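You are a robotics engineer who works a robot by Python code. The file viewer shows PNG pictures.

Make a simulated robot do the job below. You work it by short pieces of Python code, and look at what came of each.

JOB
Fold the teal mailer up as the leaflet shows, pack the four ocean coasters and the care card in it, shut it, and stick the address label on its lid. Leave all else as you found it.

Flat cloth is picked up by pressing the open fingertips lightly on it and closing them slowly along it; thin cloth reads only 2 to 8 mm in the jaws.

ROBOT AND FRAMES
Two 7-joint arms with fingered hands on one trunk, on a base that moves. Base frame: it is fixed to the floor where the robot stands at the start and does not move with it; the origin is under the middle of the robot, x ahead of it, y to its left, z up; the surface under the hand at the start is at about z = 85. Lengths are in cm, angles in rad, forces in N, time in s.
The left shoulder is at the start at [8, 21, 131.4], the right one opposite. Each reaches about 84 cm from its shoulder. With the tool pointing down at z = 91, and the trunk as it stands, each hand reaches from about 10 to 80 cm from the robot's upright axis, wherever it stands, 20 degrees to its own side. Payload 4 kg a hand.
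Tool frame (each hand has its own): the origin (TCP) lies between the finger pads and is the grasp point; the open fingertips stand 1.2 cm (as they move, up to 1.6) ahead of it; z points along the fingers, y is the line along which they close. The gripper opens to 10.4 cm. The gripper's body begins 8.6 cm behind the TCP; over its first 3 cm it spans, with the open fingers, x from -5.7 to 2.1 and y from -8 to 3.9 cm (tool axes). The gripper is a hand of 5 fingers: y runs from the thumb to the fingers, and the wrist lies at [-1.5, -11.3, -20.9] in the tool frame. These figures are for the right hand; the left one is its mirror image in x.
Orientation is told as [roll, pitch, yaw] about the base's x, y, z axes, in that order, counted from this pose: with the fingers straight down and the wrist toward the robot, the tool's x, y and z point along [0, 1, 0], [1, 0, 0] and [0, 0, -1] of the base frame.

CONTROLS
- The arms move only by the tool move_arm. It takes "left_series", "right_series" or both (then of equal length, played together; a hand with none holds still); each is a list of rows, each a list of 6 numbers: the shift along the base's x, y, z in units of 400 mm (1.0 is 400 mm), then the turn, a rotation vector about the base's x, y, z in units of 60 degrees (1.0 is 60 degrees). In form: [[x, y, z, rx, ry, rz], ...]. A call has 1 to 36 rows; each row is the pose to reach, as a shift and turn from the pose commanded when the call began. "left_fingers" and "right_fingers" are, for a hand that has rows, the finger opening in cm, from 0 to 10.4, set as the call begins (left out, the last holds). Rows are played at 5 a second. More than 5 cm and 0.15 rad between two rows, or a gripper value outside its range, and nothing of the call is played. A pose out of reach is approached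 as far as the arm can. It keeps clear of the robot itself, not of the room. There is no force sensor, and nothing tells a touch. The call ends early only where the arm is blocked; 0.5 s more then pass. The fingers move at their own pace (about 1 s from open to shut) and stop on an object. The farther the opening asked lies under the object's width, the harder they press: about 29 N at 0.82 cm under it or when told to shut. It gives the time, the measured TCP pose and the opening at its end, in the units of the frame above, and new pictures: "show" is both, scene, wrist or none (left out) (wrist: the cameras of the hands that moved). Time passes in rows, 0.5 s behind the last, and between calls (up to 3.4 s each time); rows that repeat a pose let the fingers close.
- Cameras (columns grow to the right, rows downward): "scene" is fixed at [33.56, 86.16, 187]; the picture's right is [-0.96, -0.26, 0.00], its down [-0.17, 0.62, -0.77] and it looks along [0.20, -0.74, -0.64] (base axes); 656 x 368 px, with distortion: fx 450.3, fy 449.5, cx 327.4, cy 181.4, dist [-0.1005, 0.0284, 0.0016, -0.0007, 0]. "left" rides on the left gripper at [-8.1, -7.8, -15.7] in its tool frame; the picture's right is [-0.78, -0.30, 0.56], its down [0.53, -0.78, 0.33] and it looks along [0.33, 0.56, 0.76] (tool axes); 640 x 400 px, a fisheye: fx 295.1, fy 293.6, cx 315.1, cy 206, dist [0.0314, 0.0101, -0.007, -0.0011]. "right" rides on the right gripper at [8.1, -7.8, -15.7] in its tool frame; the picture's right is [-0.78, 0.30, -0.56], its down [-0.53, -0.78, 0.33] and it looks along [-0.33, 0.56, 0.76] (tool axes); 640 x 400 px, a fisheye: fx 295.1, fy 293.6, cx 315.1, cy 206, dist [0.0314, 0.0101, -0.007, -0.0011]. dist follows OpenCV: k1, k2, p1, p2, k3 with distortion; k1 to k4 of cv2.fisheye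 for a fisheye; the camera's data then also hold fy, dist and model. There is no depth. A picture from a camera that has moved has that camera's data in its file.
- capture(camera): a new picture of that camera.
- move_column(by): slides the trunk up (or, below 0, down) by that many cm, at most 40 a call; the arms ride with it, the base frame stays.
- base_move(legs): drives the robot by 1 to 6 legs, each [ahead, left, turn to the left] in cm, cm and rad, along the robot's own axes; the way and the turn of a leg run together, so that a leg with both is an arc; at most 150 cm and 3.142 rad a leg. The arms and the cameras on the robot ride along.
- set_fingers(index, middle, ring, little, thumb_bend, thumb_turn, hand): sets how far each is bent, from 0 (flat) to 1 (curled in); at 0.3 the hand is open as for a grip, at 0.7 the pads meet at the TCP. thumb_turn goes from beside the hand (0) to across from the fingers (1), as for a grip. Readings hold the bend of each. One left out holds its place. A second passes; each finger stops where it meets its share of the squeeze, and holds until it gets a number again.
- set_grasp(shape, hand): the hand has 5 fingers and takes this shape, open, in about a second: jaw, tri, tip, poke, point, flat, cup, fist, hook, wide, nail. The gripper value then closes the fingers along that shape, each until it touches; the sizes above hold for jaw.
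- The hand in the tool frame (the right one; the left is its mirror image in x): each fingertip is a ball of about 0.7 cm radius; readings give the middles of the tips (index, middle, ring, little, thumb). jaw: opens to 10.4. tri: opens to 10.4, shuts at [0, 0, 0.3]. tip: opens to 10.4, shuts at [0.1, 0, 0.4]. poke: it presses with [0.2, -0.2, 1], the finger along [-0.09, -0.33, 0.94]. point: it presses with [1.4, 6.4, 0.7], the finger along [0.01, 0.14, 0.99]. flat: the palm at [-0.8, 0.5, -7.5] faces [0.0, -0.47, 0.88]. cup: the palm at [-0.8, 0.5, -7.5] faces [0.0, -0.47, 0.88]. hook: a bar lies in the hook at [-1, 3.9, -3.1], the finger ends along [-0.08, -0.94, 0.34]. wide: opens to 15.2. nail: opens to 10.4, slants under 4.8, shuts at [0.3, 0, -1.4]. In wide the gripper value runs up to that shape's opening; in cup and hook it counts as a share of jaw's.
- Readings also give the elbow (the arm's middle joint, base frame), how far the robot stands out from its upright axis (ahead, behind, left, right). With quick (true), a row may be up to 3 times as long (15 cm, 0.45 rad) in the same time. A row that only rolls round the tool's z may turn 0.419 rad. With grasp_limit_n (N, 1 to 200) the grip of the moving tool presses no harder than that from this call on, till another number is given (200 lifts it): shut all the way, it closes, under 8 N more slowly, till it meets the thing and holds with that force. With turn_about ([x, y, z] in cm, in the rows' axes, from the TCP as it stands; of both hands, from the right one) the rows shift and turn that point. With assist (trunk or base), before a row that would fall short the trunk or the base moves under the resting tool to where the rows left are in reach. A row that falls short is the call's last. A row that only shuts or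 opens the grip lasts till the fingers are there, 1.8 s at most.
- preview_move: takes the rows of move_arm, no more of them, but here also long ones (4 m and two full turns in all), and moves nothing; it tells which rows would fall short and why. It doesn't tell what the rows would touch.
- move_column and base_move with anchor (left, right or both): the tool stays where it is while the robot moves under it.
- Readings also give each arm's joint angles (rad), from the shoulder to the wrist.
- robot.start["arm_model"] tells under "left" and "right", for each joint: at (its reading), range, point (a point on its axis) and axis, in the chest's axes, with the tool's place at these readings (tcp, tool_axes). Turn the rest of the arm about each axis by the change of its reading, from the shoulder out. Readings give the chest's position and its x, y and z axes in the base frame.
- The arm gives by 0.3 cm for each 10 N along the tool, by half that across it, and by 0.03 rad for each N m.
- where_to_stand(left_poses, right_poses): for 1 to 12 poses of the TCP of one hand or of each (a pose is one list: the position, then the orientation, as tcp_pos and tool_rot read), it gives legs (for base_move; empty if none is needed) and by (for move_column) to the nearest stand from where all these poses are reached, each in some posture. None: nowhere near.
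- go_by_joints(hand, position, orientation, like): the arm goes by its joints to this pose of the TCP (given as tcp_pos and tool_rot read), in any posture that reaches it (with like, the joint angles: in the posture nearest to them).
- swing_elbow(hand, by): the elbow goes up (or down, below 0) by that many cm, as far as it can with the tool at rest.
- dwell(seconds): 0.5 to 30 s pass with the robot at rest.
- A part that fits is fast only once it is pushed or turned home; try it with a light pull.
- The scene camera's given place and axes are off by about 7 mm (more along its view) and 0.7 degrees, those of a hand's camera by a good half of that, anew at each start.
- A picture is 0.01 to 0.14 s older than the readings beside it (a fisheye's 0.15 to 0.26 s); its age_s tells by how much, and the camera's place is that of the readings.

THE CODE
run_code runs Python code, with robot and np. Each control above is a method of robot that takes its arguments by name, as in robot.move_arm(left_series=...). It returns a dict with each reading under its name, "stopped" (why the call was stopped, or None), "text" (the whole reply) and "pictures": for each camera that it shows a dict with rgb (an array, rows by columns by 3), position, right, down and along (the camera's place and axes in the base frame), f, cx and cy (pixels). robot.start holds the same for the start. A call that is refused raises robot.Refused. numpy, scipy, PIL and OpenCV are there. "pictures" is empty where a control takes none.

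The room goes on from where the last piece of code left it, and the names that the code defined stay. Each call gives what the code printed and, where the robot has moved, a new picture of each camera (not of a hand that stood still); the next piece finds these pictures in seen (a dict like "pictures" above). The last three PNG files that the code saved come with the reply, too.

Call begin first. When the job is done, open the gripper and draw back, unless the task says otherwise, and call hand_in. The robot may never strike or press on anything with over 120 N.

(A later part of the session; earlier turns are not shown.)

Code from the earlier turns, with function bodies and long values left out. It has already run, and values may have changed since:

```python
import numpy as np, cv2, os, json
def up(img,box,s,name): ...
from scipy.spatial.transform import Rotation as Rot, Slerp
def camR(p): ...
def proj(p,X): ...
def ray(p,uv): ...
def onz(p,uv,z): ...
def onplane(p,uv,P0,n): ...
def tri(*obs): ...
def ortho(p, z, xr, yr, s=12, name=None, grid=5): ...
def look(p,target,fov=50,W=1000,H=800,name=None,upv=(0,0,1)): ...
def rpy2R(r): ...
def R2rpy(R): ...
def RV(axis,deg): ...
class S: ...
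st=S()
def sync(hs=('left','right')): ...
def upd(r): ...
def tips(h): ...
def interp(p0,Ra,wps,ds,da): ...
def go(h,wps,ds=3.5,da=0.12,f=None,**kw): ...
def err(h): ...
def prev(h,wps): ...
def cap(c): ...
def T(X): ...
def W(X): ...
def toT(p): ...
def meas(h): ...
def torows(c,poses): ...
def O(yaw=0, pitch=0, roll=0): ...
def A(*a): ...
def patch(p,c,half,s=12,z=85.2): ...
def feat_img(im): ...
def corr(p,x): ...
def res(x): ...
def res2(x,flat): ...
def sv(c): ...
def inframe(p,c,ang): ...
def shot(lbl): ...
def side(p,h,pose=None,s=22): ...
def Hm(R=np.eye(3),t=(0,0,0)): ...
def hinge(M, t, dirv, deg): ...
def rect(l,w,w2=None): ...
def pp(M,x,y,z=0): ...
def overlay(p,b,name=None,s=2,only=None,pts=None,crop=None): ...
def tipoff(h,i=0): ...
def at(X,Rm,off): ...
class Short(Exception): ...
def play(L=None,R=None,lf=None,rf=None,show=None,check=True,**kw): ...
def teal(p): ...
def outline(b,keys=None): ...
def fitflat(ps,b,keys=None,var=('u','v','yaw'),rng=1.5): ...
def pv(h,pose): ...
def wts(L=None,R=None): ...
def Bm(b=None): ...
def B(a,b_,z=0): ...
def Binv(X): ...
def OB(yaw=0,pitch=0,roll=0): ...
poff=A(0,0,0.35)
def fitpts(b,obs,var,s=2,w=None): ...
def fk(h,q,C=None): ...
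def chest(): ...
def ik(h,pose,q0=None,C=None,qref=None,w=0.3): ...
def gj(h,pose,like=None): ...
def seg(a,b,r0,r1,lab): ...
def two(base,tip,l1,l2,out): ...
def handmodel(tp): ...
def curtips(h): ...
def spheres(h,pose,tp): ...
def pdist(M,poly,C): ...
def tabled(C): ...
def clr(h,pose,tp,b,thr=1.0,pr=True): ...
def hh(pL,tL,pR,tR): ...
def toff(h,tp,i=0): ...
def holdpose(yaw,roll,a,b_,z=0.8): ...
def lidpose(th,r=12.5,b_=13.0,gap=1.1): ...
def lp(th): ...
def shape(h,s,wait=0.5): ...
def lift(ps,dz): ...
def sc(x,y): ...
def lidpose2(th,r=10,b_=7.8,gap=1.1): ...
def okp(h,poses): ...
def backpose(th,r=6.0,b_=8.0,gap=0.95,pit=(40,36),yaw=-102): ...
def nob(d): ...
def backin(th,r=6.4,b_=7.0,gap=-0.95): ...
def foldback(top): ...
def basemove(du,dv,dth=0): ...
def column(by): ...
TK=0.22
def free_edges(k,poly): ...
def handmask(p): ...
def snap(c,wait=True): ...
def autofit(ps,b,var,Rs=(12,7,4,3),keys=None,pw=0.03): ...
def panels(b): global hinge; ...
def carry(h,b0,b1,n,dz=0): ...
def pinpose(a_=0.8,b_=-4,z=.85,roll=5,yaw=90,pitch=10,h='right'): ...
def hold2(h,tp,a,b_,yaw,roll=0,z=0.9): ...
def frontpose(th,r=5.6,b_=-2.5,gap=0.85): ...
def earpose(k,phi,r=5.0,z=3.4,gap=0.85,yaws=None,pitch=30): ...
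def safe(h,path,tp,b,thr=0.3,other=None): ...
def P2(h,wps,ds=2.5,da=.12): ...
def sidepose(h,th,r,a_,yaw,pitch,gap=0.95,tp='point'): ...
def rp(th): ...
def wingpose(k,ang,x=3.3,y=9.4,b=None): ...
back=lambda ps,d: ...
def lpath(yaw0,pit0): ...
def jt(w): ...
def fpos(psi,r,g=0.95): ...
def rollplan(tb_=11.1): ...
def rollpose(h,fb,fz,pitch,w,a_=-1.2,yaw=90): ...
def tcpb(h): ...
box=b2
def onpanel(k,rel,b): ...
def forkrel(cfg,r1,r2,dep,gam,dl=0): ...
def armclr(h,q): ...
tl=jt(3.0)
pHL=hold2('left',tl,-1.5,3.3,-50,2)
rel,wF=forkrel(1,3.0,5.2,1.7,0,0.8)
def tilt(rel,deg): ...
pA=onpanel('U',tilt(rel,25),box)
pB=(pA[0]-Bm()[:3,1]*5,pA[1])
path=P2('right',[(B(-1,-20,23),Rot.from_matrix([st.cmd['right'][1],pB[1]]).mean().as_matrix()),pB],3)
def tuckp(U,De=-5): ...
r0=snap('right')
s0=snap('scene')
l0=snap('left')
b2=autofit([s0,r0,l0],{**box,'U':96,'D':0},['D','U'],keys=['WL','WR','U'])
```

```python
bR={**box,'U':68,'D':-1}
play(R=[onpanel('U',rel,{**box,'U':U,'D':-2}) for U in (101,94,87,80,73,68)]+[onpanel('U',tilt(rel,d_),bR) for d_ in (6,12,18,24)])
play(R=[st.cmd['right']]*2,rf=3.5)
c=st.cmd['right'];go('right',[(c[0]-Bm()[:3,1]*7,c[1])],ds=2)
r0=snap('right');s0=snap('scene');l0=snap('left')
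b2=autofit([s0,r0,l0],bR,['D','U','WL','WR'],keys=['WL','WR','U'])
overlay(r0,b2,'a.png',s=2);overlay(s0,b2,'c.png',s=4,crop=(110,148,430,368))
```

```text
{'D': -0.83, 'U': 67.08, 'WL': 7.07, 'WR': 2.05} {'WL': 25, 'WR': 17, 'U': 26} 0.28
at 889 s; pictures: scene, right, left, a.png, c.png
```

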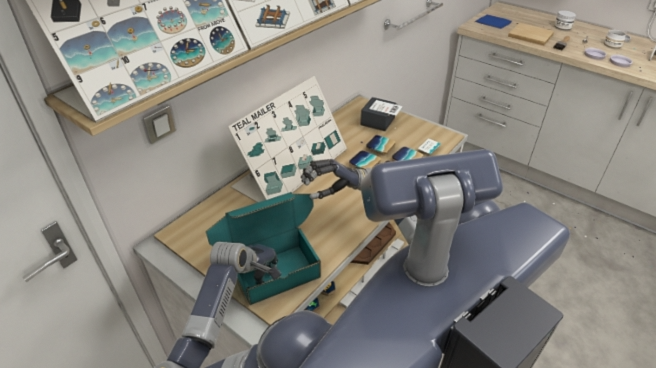

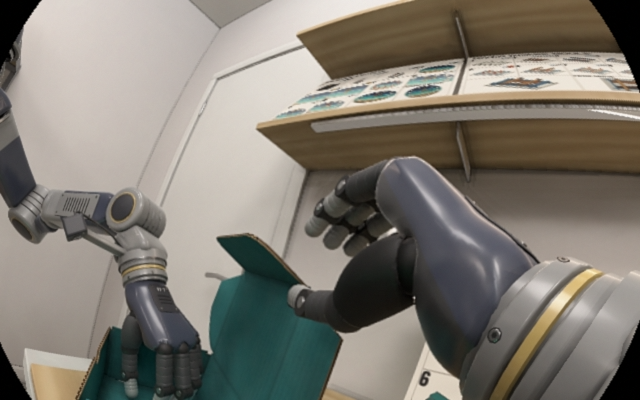

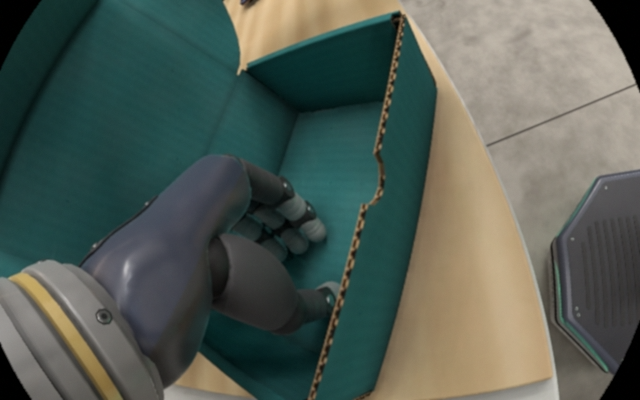

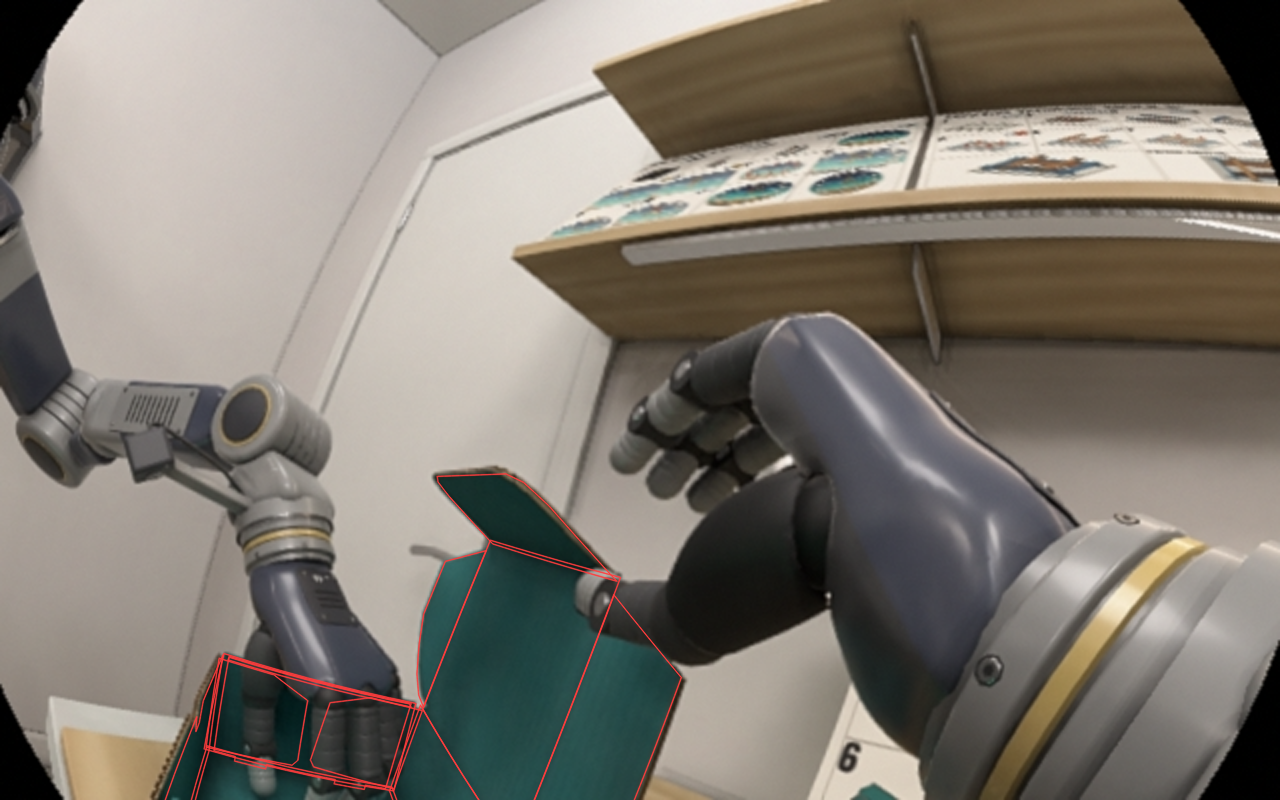

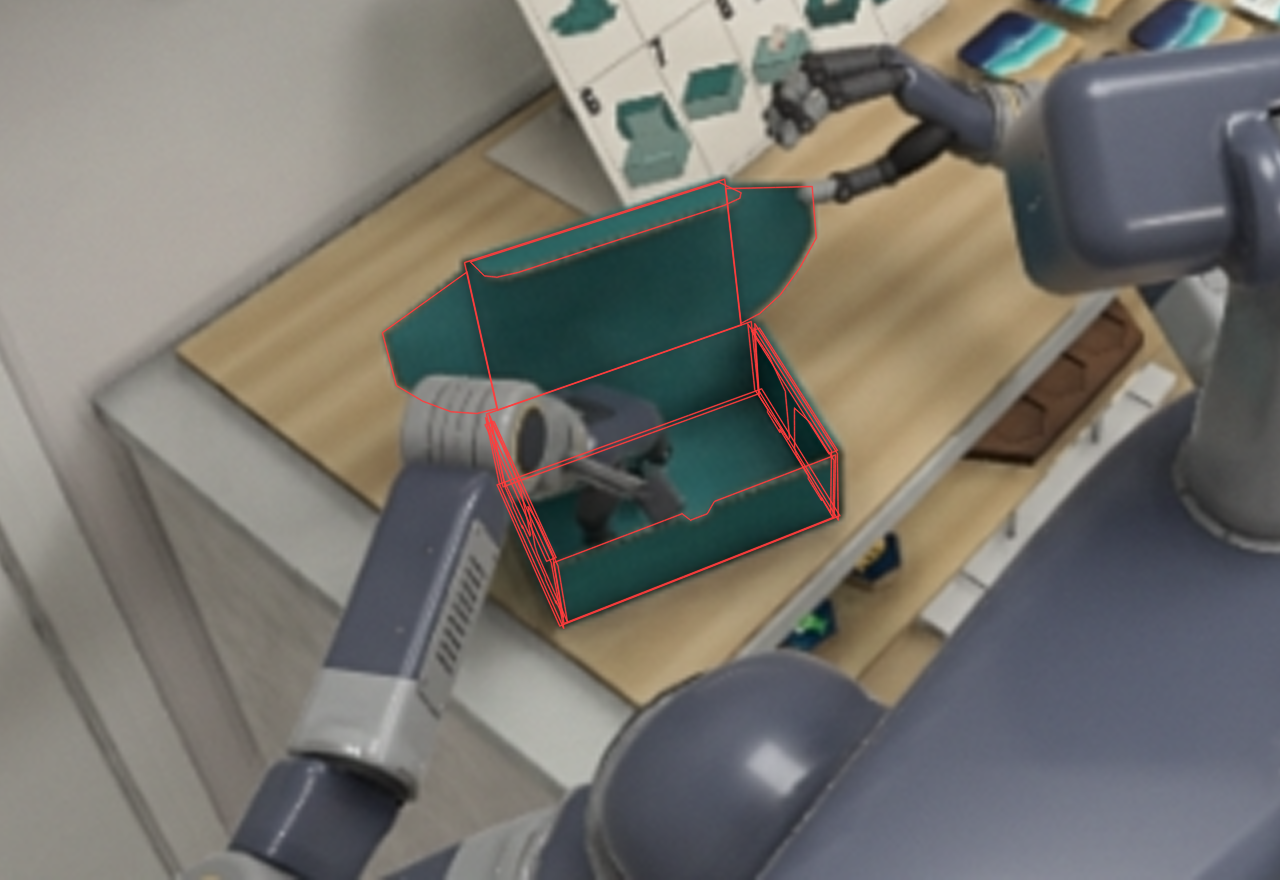

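```python
box=b2
def wingf(k,ang,r=5.2,y=6.8,yaw=None,pitch=35,gap=0.75,b=None):
    h='left' if k=='WL' else 'right';sg=1 if h=='left' else -1
    M=panels({**(b or box),k:ang})[k][0]
    X=pp(M,r,-sg*y,-TK-gap)
    yw=np.interp(ang,[0,115],yaw or (105,75))
    return at(X,OB(-sg*yw,pitch),toff(h,'point'))
print(Binv(pp(panels(box)['WR'][0],5,6,0)),Binv(pp(panels(box)['WL'][0],5,-6,0)))
for yaws,pt in [((105,75),35),((115,80),35),((95,75),35),((115,80),20)]:
    pp_=[wingf('WR',a_,yaw=yaws,pitch=pt) for a_ in (-12,0,20,45,70,90,115)]
    print(yaws,pt,okp('right',pp_)[:100])
    for a_,p_ in zip((-12,0,20,45,70,90,115),pp_):
        c=clr('right',p_,'point',{**box,'WR':max(a_,0)},1.0);c.pop('WR:index_tip',0)
        print('   ',a_,c,hh(st.cmd['left'],tl,p_,'point')[0])
```

```text
[  7.58 -14.17  12.92] [ 7.15 14.11 12.96]
(105, 75) 35 every row is in reach
    -12 {} 16.7
    0 {'WR:index': 0.1} 16.4
    20 {'WR:index': 0.2} 15.6
    45 {'WR:index': 0.4} 14.0
    70 {'WR:index': 0.6} 12.2
    90 {'WR:index': 0.7} 10.6
    115 {'WR:index': 0.7} 8.8
(115, 80) 35 right hand would fall short: row 1, 2 (row 1: joint 4, 6 at its end (1 is at the shoulder); short by
    -12 {} 16.7
    0 {'WR:index': 0.2} 16.4
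    20 {'WR:index': 0.3} 15.6
    45 {'WR:index': 0.5} 14.0
    70 {'WR:index': 0.6} 12.2
    90 {'WR:index': 0.7} 10.6
    115 {'WR:index': 0.7} 8.8
(95, 75) 35 every row is in reach
    -12 {} 16.7
    0 {'WR:index': -0.1} 16.4
    20 {'WR:index': 0.1} 15.6
    45 {'WR:index': 0.4} 14.0
    70 {'WR:index': 0.6} 12.2
    90 {'WR:index': 0.7} 10.6
    115 {'WR:index': 0.7} 8.8
(115, 80) 20 every row is in reach
    -12 {} 16.7
    0 {'WR:index': -0.0} 16.4
    20 {'WR:index': 0.1} 15.6
    45 {'WR:index': 0.2} 14.0
    70 {'WR:index': 0.3} 12.2
    90 {'WR:index': 0.3} 10.6
    115 {'WR:index': 0.4} 8.8
at 889 s; pictures: scene
```

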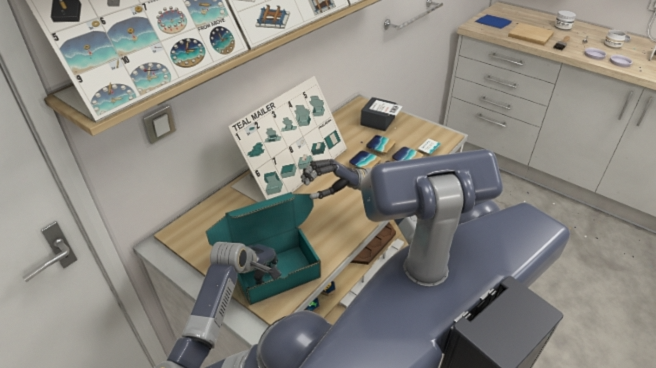

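```python
c=st.cmd['right'];go('right',[(c[0]-Bm()[:3,1]*6,c[1])],ds=3)
shape('right','point')
wf=lambda a_:wingf('WR',a_,yaw=(105,75),pitch=28)
p0=wf(-14);pout=(p0[0]-Bm()[:3,1]*4+A(0,0,1),p0[1])
path=P2('right',[(pout[0]-Bm()[:3,1]*2-Bm()[:3,0]*2+A(0,0,3),OB(90,28)),pout,p0],2.5)
safe('right',path,'point',box,0.3)
play(R=path)
play(R=[wf(a_) for a_ in np.arange(-5,66,7)])
r0=snap('right');s0=snap('scene');l0=snap('left')
b2=autofit([s0,r0,l0],{**box,'WR':50,'D':6},['D','WR'],keys=['WL','WR','U'])
overlay(r0,b2,'a.png',s=2);overlay(l0,b2,'b.png',s=2);overlay(s0,b2,'c.png',s=4,crop=(110,148,430,368))
```

```text
{'D': 18.97, 'WR': 29.16} {'WR': 14, 'U': 1, 'WL': 2} 0.58
at 900 s; pictures: scene, right, a.png, b.png, c.png
```

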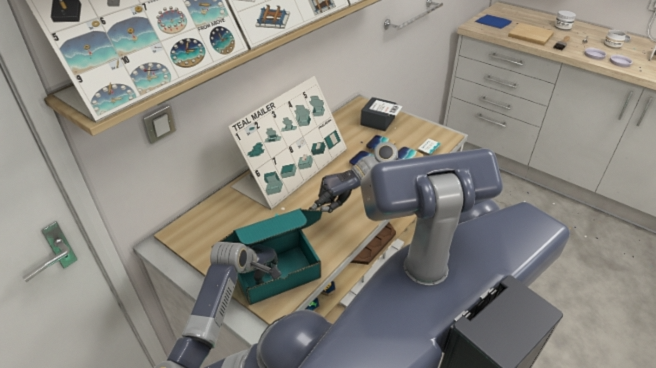

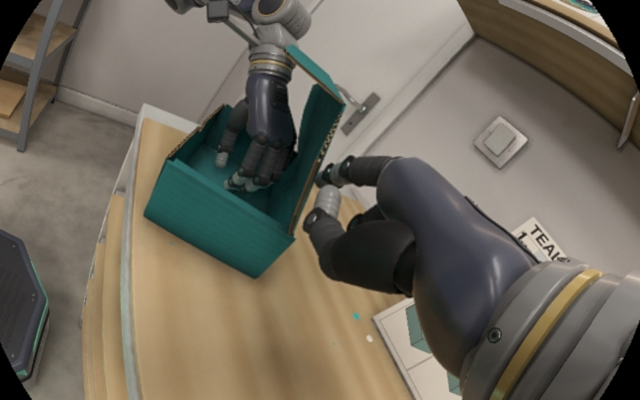

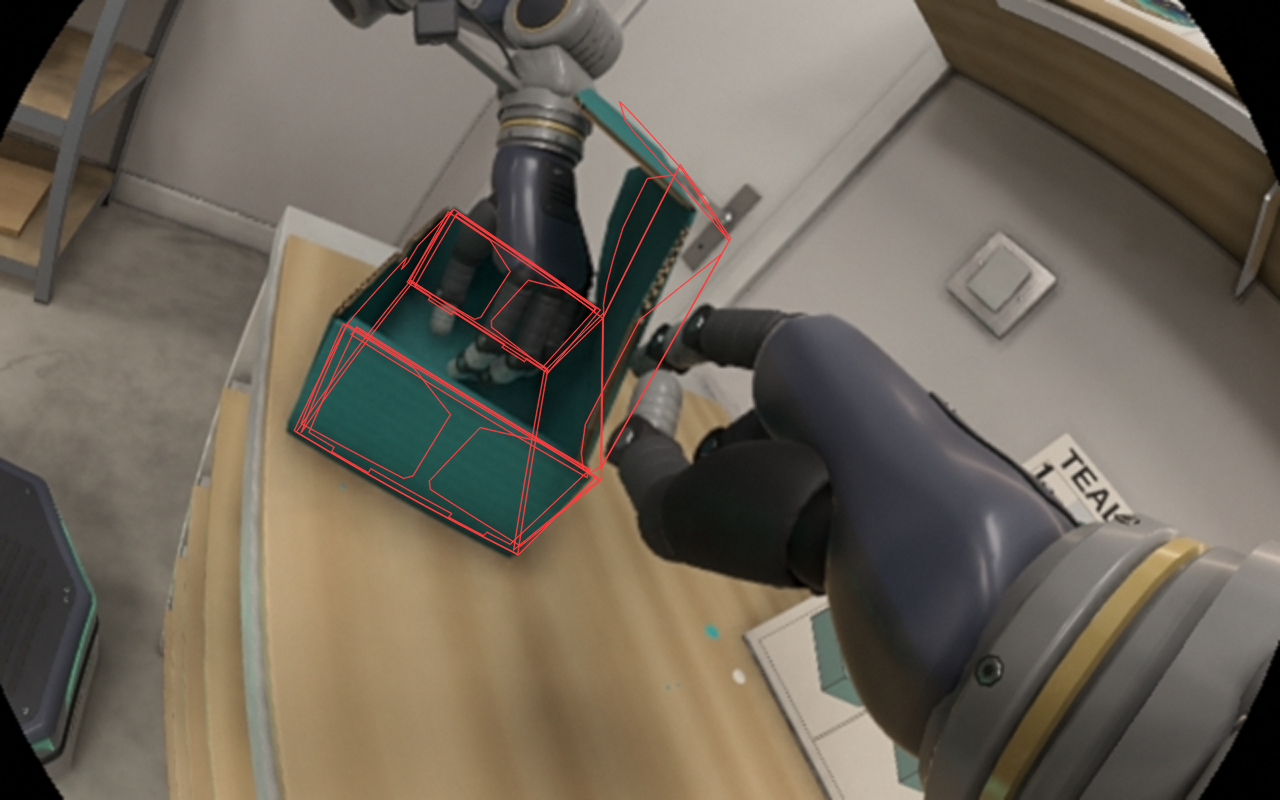

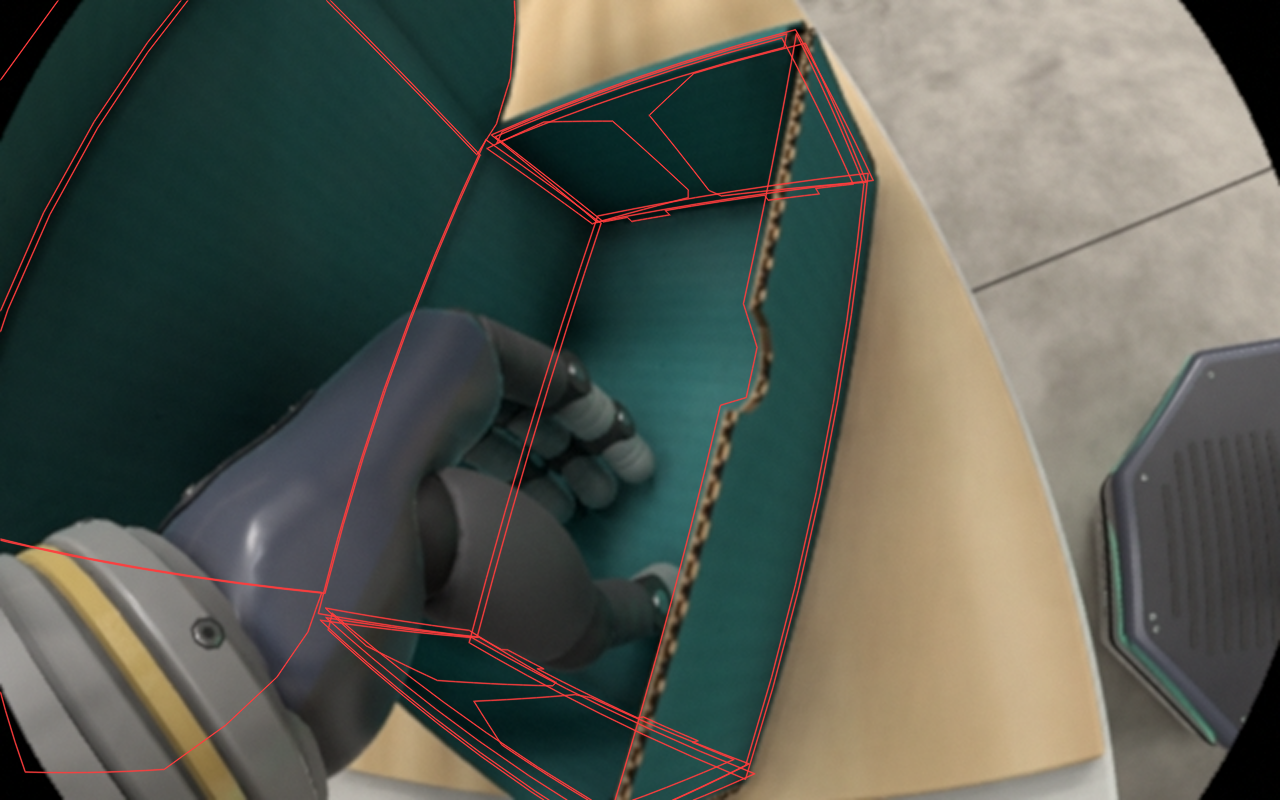

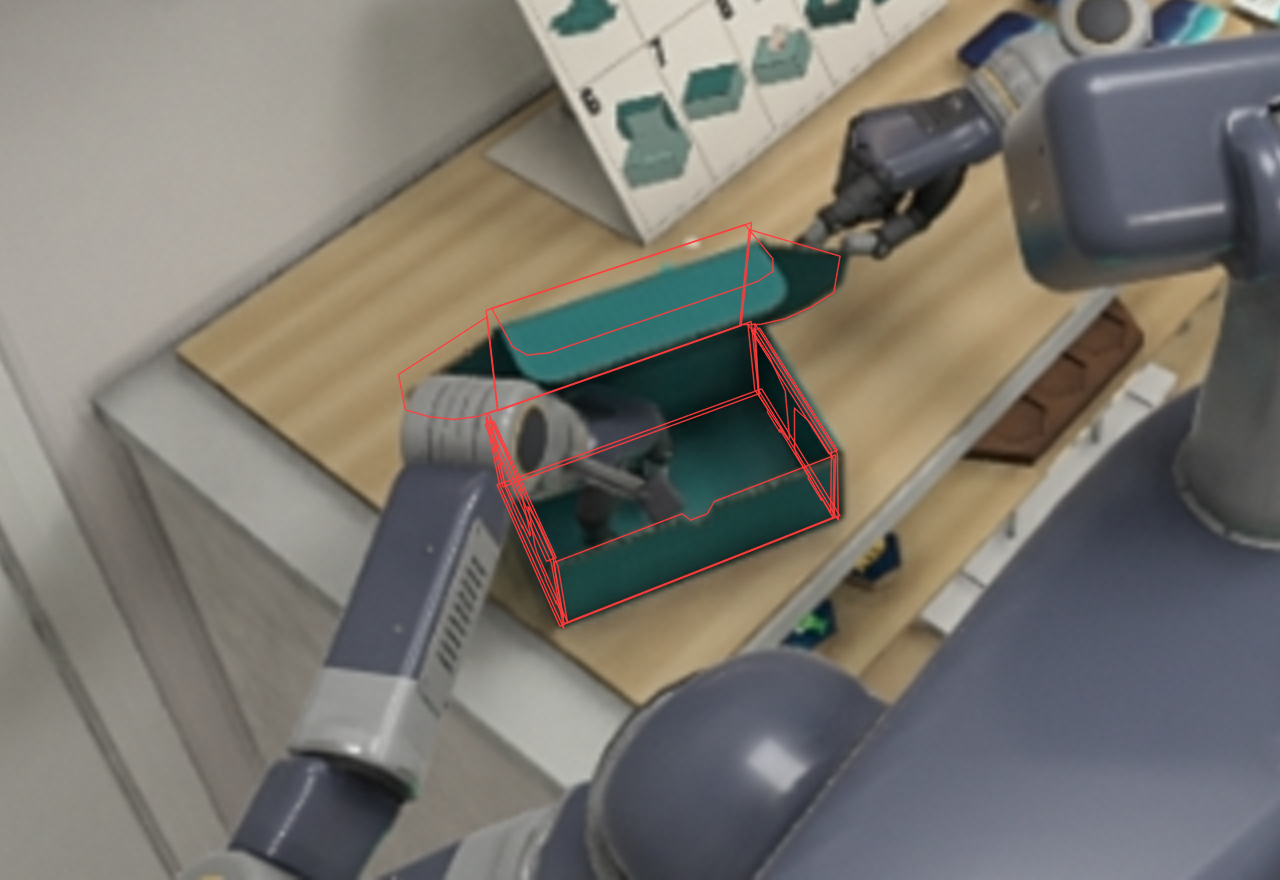

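```python
play(R=[wf(a_) for a_ in (55,42,28,14,0,-14)])
go('right',[pout,(pout[0]-Bm()[:3,1]*4-Bm()[:3,0]*4+A(0,0,5),OB(70,25))],ds=2.5)
shape('right','jaw')
r0=snap('right');s0=snap('scene');l0=snap('left')
b2=autofit([s0,r0,l0],{**box,'WR':3,'D':2},['D','WR','U','WL'],keys=['WL','WR','U'])
overlay(r0,b2,'a.png',s=2);overlay(s0,b2,'c.png',s=4,crop=(110,148,430,368))
def wingpose(k,ang,x=3.3,y=9.4,tl_=0,b=None,extra=0):
    M=panels({**(b or box),k:ang})[k][0];sg=1 if k=='WL' else -1
    z=M[:3,1]*sg*np.cos(np.radians(tl_))-M[:3,0]*np.sin(np.radians(tl_));yv=-M[:3,2];Rm=np.array([np.cross(yv,z),yv,z]).T
    return at(pp(M,x,-sg*y,-0.1),RV(-M[:3,1],extra)@Rm,poff)
pH88=hold2('left',tl,-0.8,3.6,-88,3)
for x_,y_,t_ in [(3.3,9.4,30),(3.5,9.2,45),(3.8,9.0,55)]:
    pp_=[wingpose('WR',a_,x_,y_,t_,b2) for a_ in (0,30,60,80,100,115)]
    print(x_,y_,t_,okp('right',pp_)[:120])
    for a_,p_ in zip((0,30,60,80,100,115),pp_):
        c={k:v for k,v in clr('right',p_,'shut',{**b2,'WR':a_},1.5).items() if k[:3]!='WR:'}
        print('   ',a_,c,hh(pH88,tl,p_,'shut'))
```

```text
{'D': 13.42, 'WR': 11.14, 'U': 65.86, 'WL': 14.19} {'WL': 8, 'WR': 34, 'U': 16} 0.52
3.3 9.4 30 every row is in reach
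    0 {} (13.7, 'palm', 'thumb_tip')
    30 {} (12.6, 'palm', 'thumb_tip')
    60 {'U:thumb': 0.4} (10.9, 'palm', 'thumb')
    80 {'U:thumb': -0.7} (9.8, 'palm', 'thumb')
    100 {'U:palm': 1.4, 'U:thumb': -1.3} (8.8, 'palm', 'thumb')
    115 {'U:palm': 0.8, 'U:thumb': -1.3, 'U:index': 0.4} (5.9, 'wrist', 'wrist')
3.5 9.2 45 every row is in reach
    0 {} (13.8, 'palm', 'thumb_tip')
    30 {} (12.7, 'palm', 'thumb_tip')
    60 {} (10.8, 'palm', 'thumb')
    80 {'U:thumb': 1.3} (9.5, 'palm', 'thumb')
    100 {'U:thumb': 0.4} (6.1, 'cam', 'wrist')
    115 {'U:palm': 1.4, 'U:thumb': -0.7, 'U:index': 1.4} (3.9, 'wrist', 'wrist')
3.8 9.0 55 right hand would fall short: row 6 (row 6: the arm would meet the other arm; short by 0.6 cm and 0.14 rad; the last pose
    0 {} (14.0, 'palm', 'thumb_tip')
    30 {} (12.8, 'palm', 'thumb_tip')
    60 {} (10.7, 'palm', 'thumb')
    80 {} (9.3, 'palm', 'thumb')
    100 {} (3.9, 'cam', 'wrist')
    115 {'U:thumb': 0.9} (1.1, 'cam', 'wrist')
at 907 s; pictures: scene, right, a.png, c.png
```

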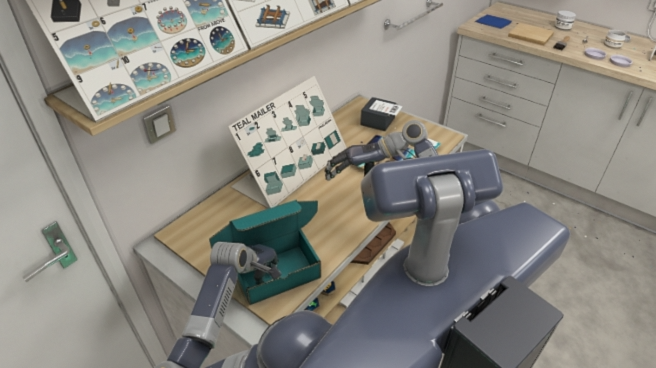

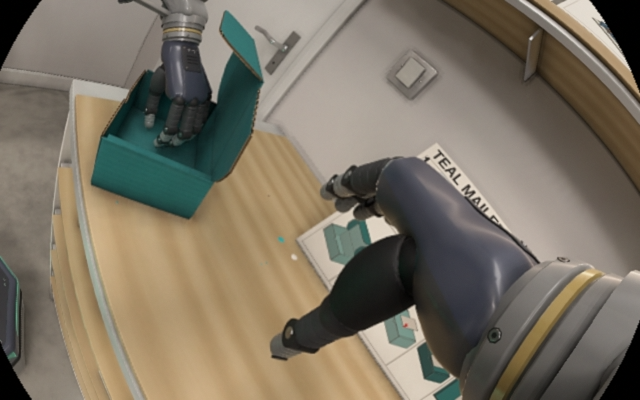

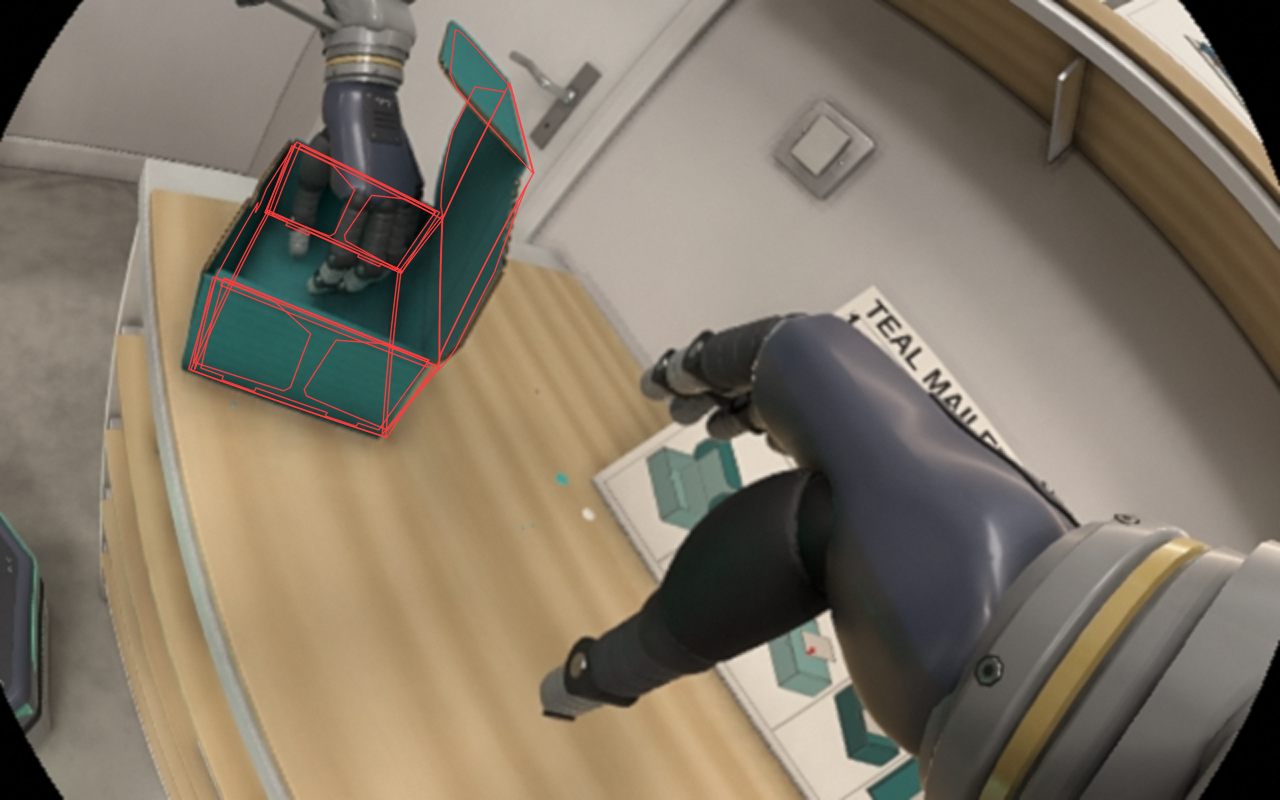

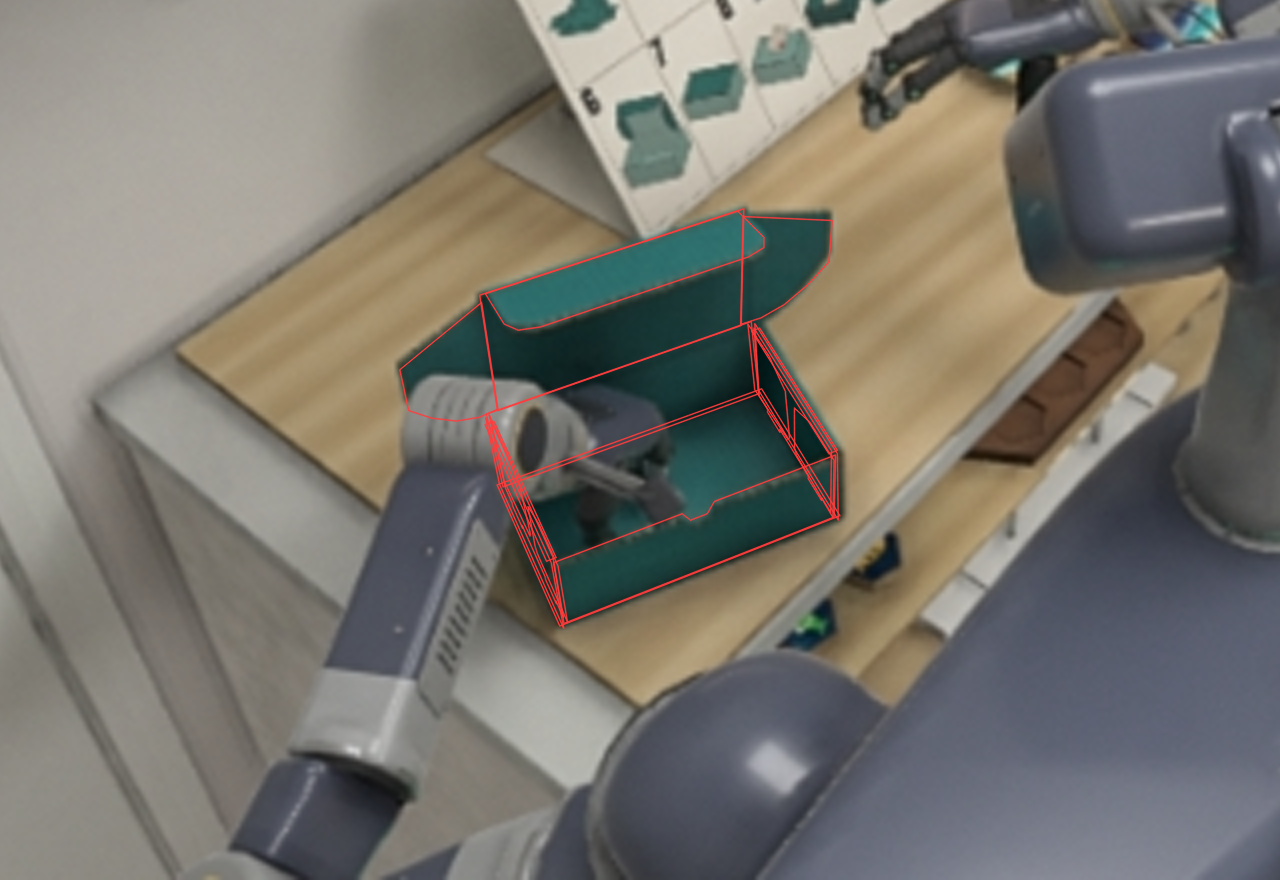

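```python
box=b2
def wpath(k,x_,y_,t_,De,angs,b=None,extra=8):
    b=b or box;a0=b[k];out=[]
    for a_ in angs:
        bb={**b,'D':b['D']+(De-b['D'])*np.clip((a_-a0)/70,0,1)}
        out.append((a_,{**bb,k:a_},wingpose(k,a_,x_,y_,t_,bb,extra=extra*np.clip((a_-a0)/40,0,1)*(1 if k=='WL' else -1)*sgx)))
    return out
sgx=1
t1=wpath('WR',3.6,9.1,50,-20,[60],extra=10)[0][2];t2=wpath('WR',3.6,9.1,50,-20,[70],extra=0)[0][2];t0=wpath('WR',3.6,9.1,50,-20,[60],extra=0)[0][2]
print(np.degrees(Rot.from_matrix(t1[1]@t0[1].T).as_rotvec()),np.degrees(Rot.from_matrix(t2[1]@t0[1].T).as_rotvec()))
for x_,y_,t_,De in [(3.6,9.1,50,-15),(3.6,9.1,50,-25),(3.6,9.1,50,-35),(3.8,9.0,55,-30)]:
    wp_=wpath('WR',x_,y_,t_,De,(11,35,60,80,100,115),extra=0)
    print(x_,y_,t_,De,okp('right',[x[2] for x in wp_])[:120]);q=None
    for a_,bb,p_ in wp_:
        c={k:v for k,v in clr('right',p_,'shut',bb,1.5).items() if k[:3]!='WR:'}
        q,e,el=ik('right',p_,q)
        if a_ in(11,80,115): print('   ',a_,c,hh(pH88,tl,p_,'shut'),q.round(1),round(e,1))
```

```text
[ 2.37 -1.13  9.65] [-0.69  5.6  -9.53]
3.6 9.1 50 -15 every row is in reach
    11 {} (13.5, 'palm', 'thumb_tip') [ 0.7  0.4 -0.6  2.1  0.5 -1.2  0.9] 0.0
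    80 {} (11.2, 'palm', 'thumb') [-0.7  0.9  0.2  1.5 -1.1 -2.   1.7] 0.0
    115 {'U:thumb': 0.1} (3.7, 'wrist', 'wrist') [-0.9  1.4  1.   0.7 -2.  -2.   2.3] 0.0
3.6 9.1 50 -25 every row is in reach
    11 {} (13.5, 'palm', 'thumb_tip') [ 0.7  0.4 -0.6  2.1  0.5 -1.2  0.9] 0.0
    80 {} (11.7, 'palm', 'thumb') [-0.7  1.1  0.4  1.3 -1.2 -2.   1.6] 0.0
    115 {'U:thumb': 0.1} (5.7, 'wrist', 'wrist') [-0.7  1.6  1.8  0.4 -2.7 -2.   2.4] 0.1
3.6 9.1 50 -35 right hand would fall short: row 6 (row 6: joint 3, 6 at its end (1 is at the shoulder); short by 0.8 cm and 0.209 rad; 
    11 {} (13.5, 'palm', 'thumb_tip') [ 0.7  0.4 -0.6  2.1  0.5 -1.2  0.9] 0.0
    80 {} (12.2, 'palm', 'thumb') [-0.7  1.2  0.5  1.1 -1.2 -2.   1.5] 0.0
    115 {'U:thumb': 0.1} (8.1, 'wrist', 'wrist') [-0.6  1.7  2.1  0.3 -2.9 -2.   2.3] 6.2
3.8 9.0 55 -30 every row is in reach
    11 {} (13.6, 'palm', 'thumb_tip') [ 0.7  0.3 -0.6  2.1  0.6 -1.2  0.8] 0.0
    80 {} (11.9, 'palm', 'thumb') [-0.7  1.1  0.4  1.3 -1.1 -2.   1.6] 0.0
    115 {'U:thumb': 0.9} (5.2, 'wrist', 'wrist') [-0.7  1.6  2.   0.3 -2.9 -2.   2.5] 0.7
at 907 s; pictures: scene
```

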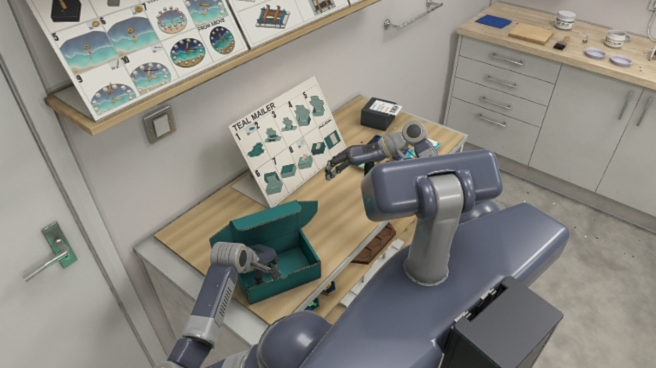

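```python
wp_=wpath('WR',3.5,9.1,45,-8,np.arange(11,88,5.0),extra=0)
go('left',[lift(pHL,1.5)],ds=1)
pHL=hold2('left',tl,-1.0,3.6,-82,3)
pth=P2('left',[lift(pHL,1.5)],2);safe('left',pth,tl,box,0.3);play(L=pth);go('left',[lift(pHL,-0.75)],ds=0.8);print(err('left'))
print(min(hh(pHL,tl,x[2],'shut')[0] for x in wp_))
play(R=[st.cmd['right']]*2,rf=4)
p0=wp_[0][2]
path=P2('right',[back(p0,8),p0],2)
safe('right',path,jt(4),box,0.5,other=(st.cmd['left'],tl))
play(R=path)
play(R=[p0]*2,rf=0,grasp_limit_n=28)
print(st.r['right_gripper_width'],err('right'),okp('right',[x[2] for x in wp_[1:]]))
play(R=[x[2] for x in wp_[1:]])
print(err('right'),curtips('right'),st.r['right_joint angles'])
r0=snap('right');s0=snap('scene');l0=snap('left')
b2=autofit([s0,r0,l0],{**box,'WR':78,'D':-6},['D','WR','U'],keys=['WL','WR','U'])
overlay(r0,b2,'a.png',s=2);overlay(l0,b2,'b.png',s=2);overlay(s0,b2,'c.png',s=4,crop=(110,148,430,368))
```

```text
(array([-0.22,  0.1 ,  0.84]), array([ 0.11, -0.25, -0.05]))
10.8
0.0 (array([ 0.08,  0.03, -0.05]), array([ 0.05, -0.36, -0.1 ])) every row is in reach
(array([-0.11,  0.  , -0.15]), array([-0.27,  0.11, -0.14])) [[ 0.59  0.42  0.39]
 [-1.09  0.52  0.36]
 [-2.7   0.33  0.1 ]
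 [-4.33  0.09 -1.23]
 [-0.13 -0.83  0.21]] [-0.798, 0.916, 0.29, 1.452, -1.248, -2.012, 1.749]
{'D': -18.71, 'WR': 67.28, 'U': 65.86} {'WR': 7} 0.35
at 924 s; pictures: scene, right, left, a.png, b.png, c.png
```

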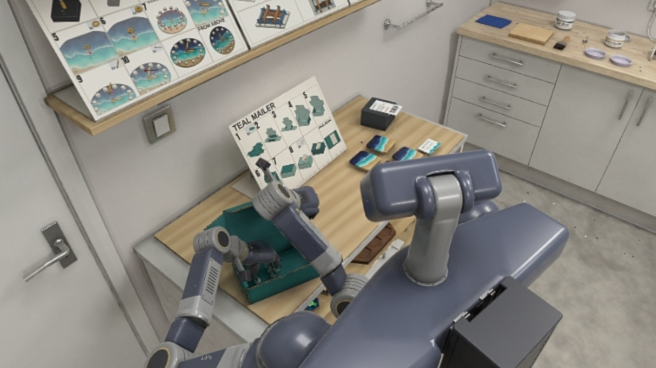

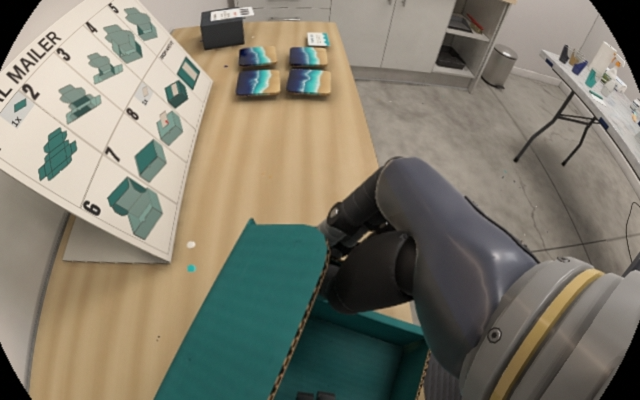

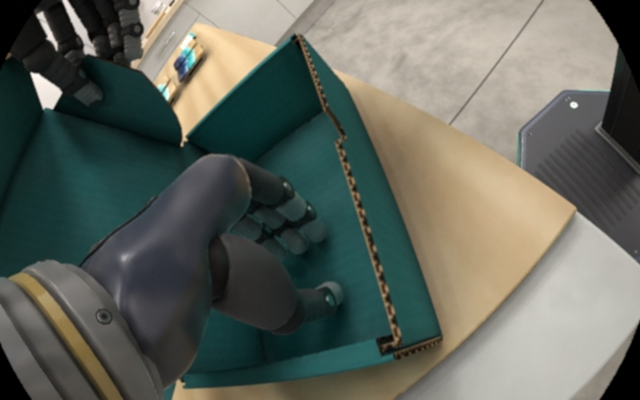

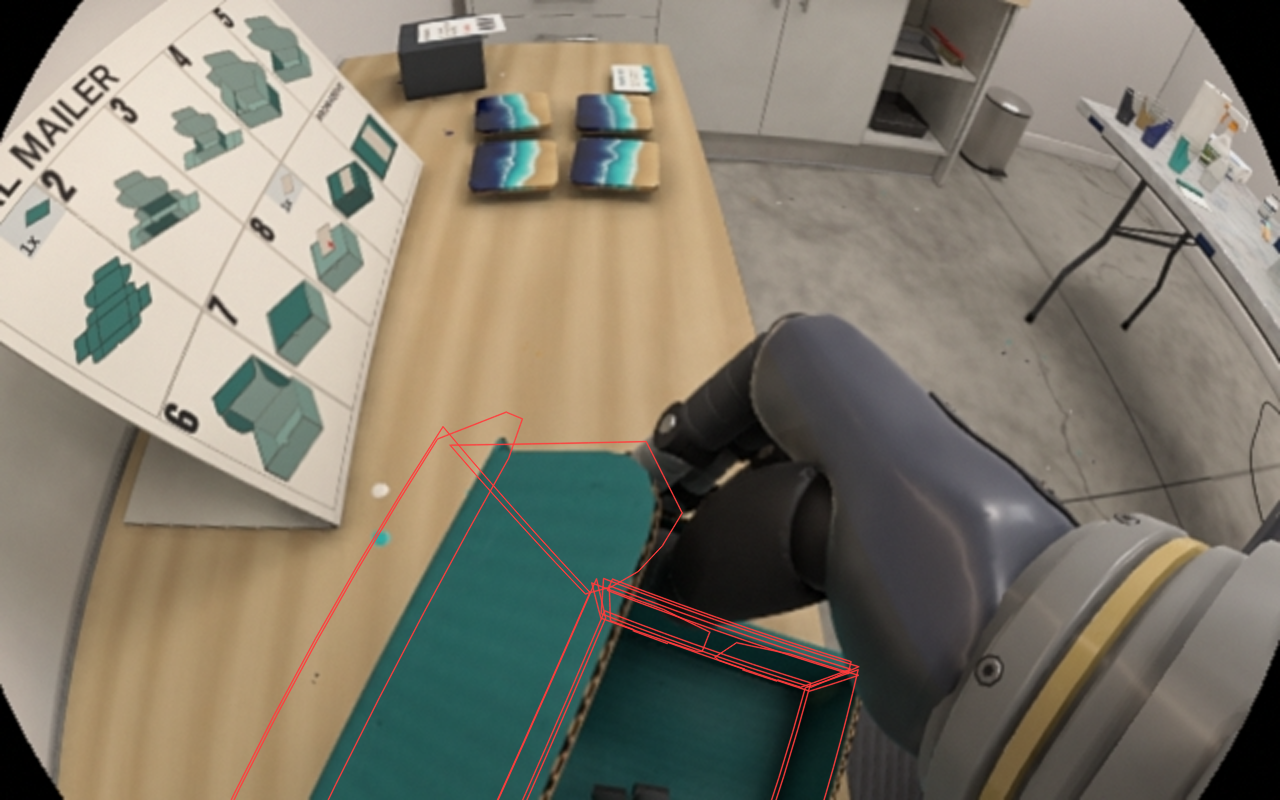

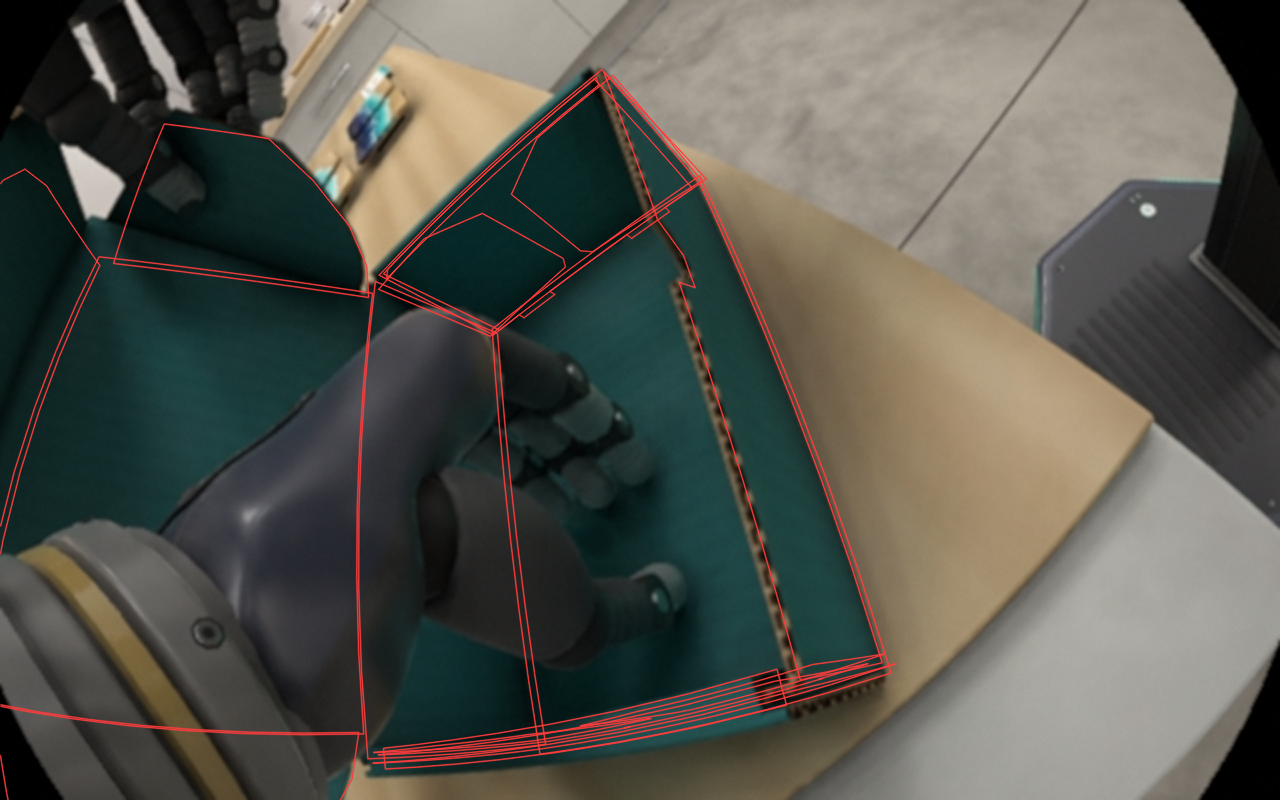

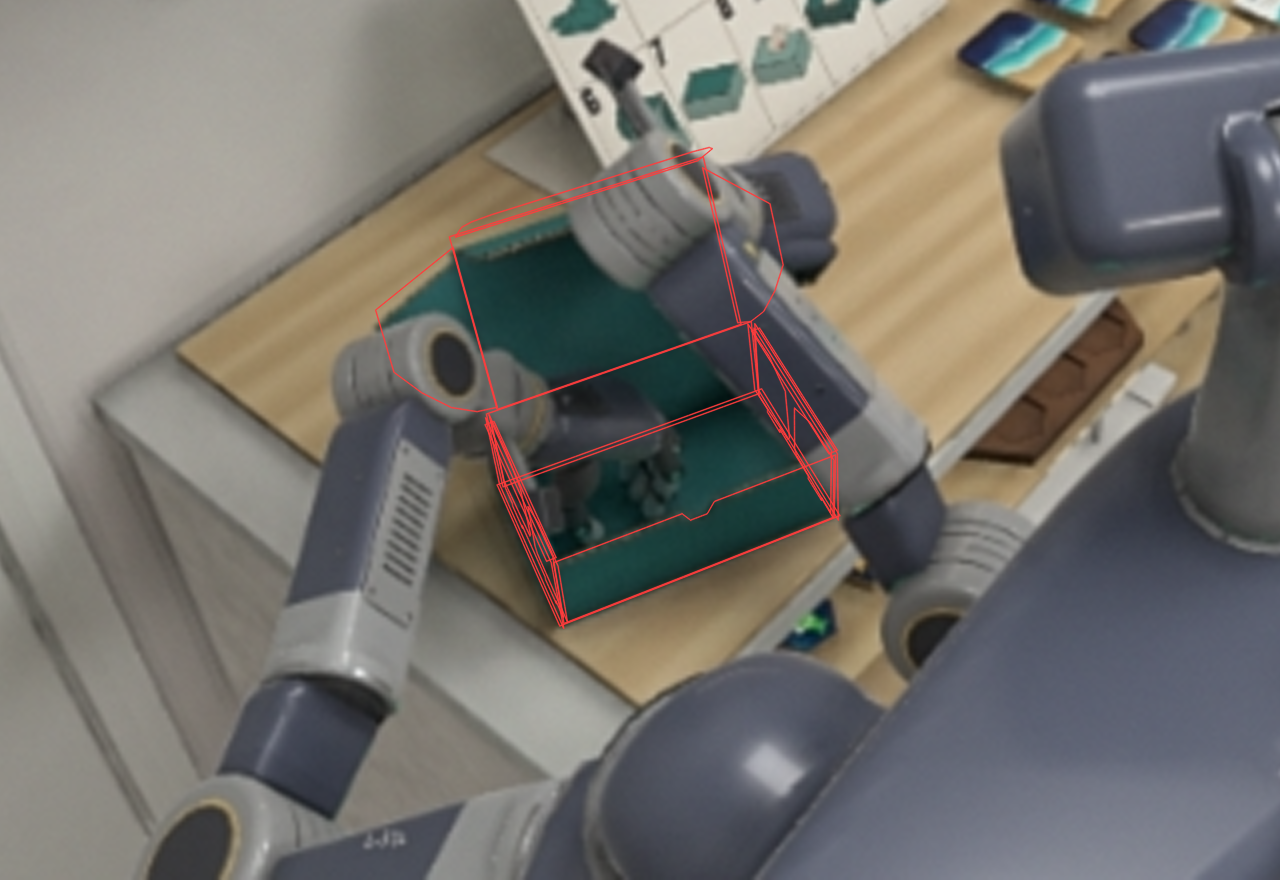

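```python
bD={**box,'D':-8}
play(R=[wingpose('WR',a_,3.5,9.1,45,bD) for a_ in (80,74,68,62,56,52)])
play(R=[st.cmd['right']]*2,rf=4)
c=st.cmd['right'];go('right',[back(c,7)],ds=2)
path=P2('right',[(B(-2,-22,22),OB(0,15)),(B(0,-24,16),OB(60,25))],3);safe('right',path,jt(4),{**bD,'WR':50},1,other=(st.cmd['left'],tl));play(R=path)
shape('right','point')
r0=snap('right');s0=snap('scene');l0=snap('left')
b2=autofit([s0,r0,l0],{**box,'WR':50,'D':-7},['D','WR','U','WL'],keys=['WL','WR','U'])
overlay(r0,b2,'a.png',s=2);overlay(l0,b2,'b.png',s=2);overlay(s0,b2,'c.png',s=4,crop=(110,148,430,368));print(st.r['right_joint angles'])
```

```text
{'D': -3.57, 'WR': 56.0, 'U': 74.75, 'WL': 17.49} {'WL': 9, 'WR': 39, 'U': 21} 0.49
[-0.318, 1.876, 1.859, 1.953, -1.031, -2.021, -2.36]
at 936 s; pictures: scene, right, a.png, b.png, c.png
```

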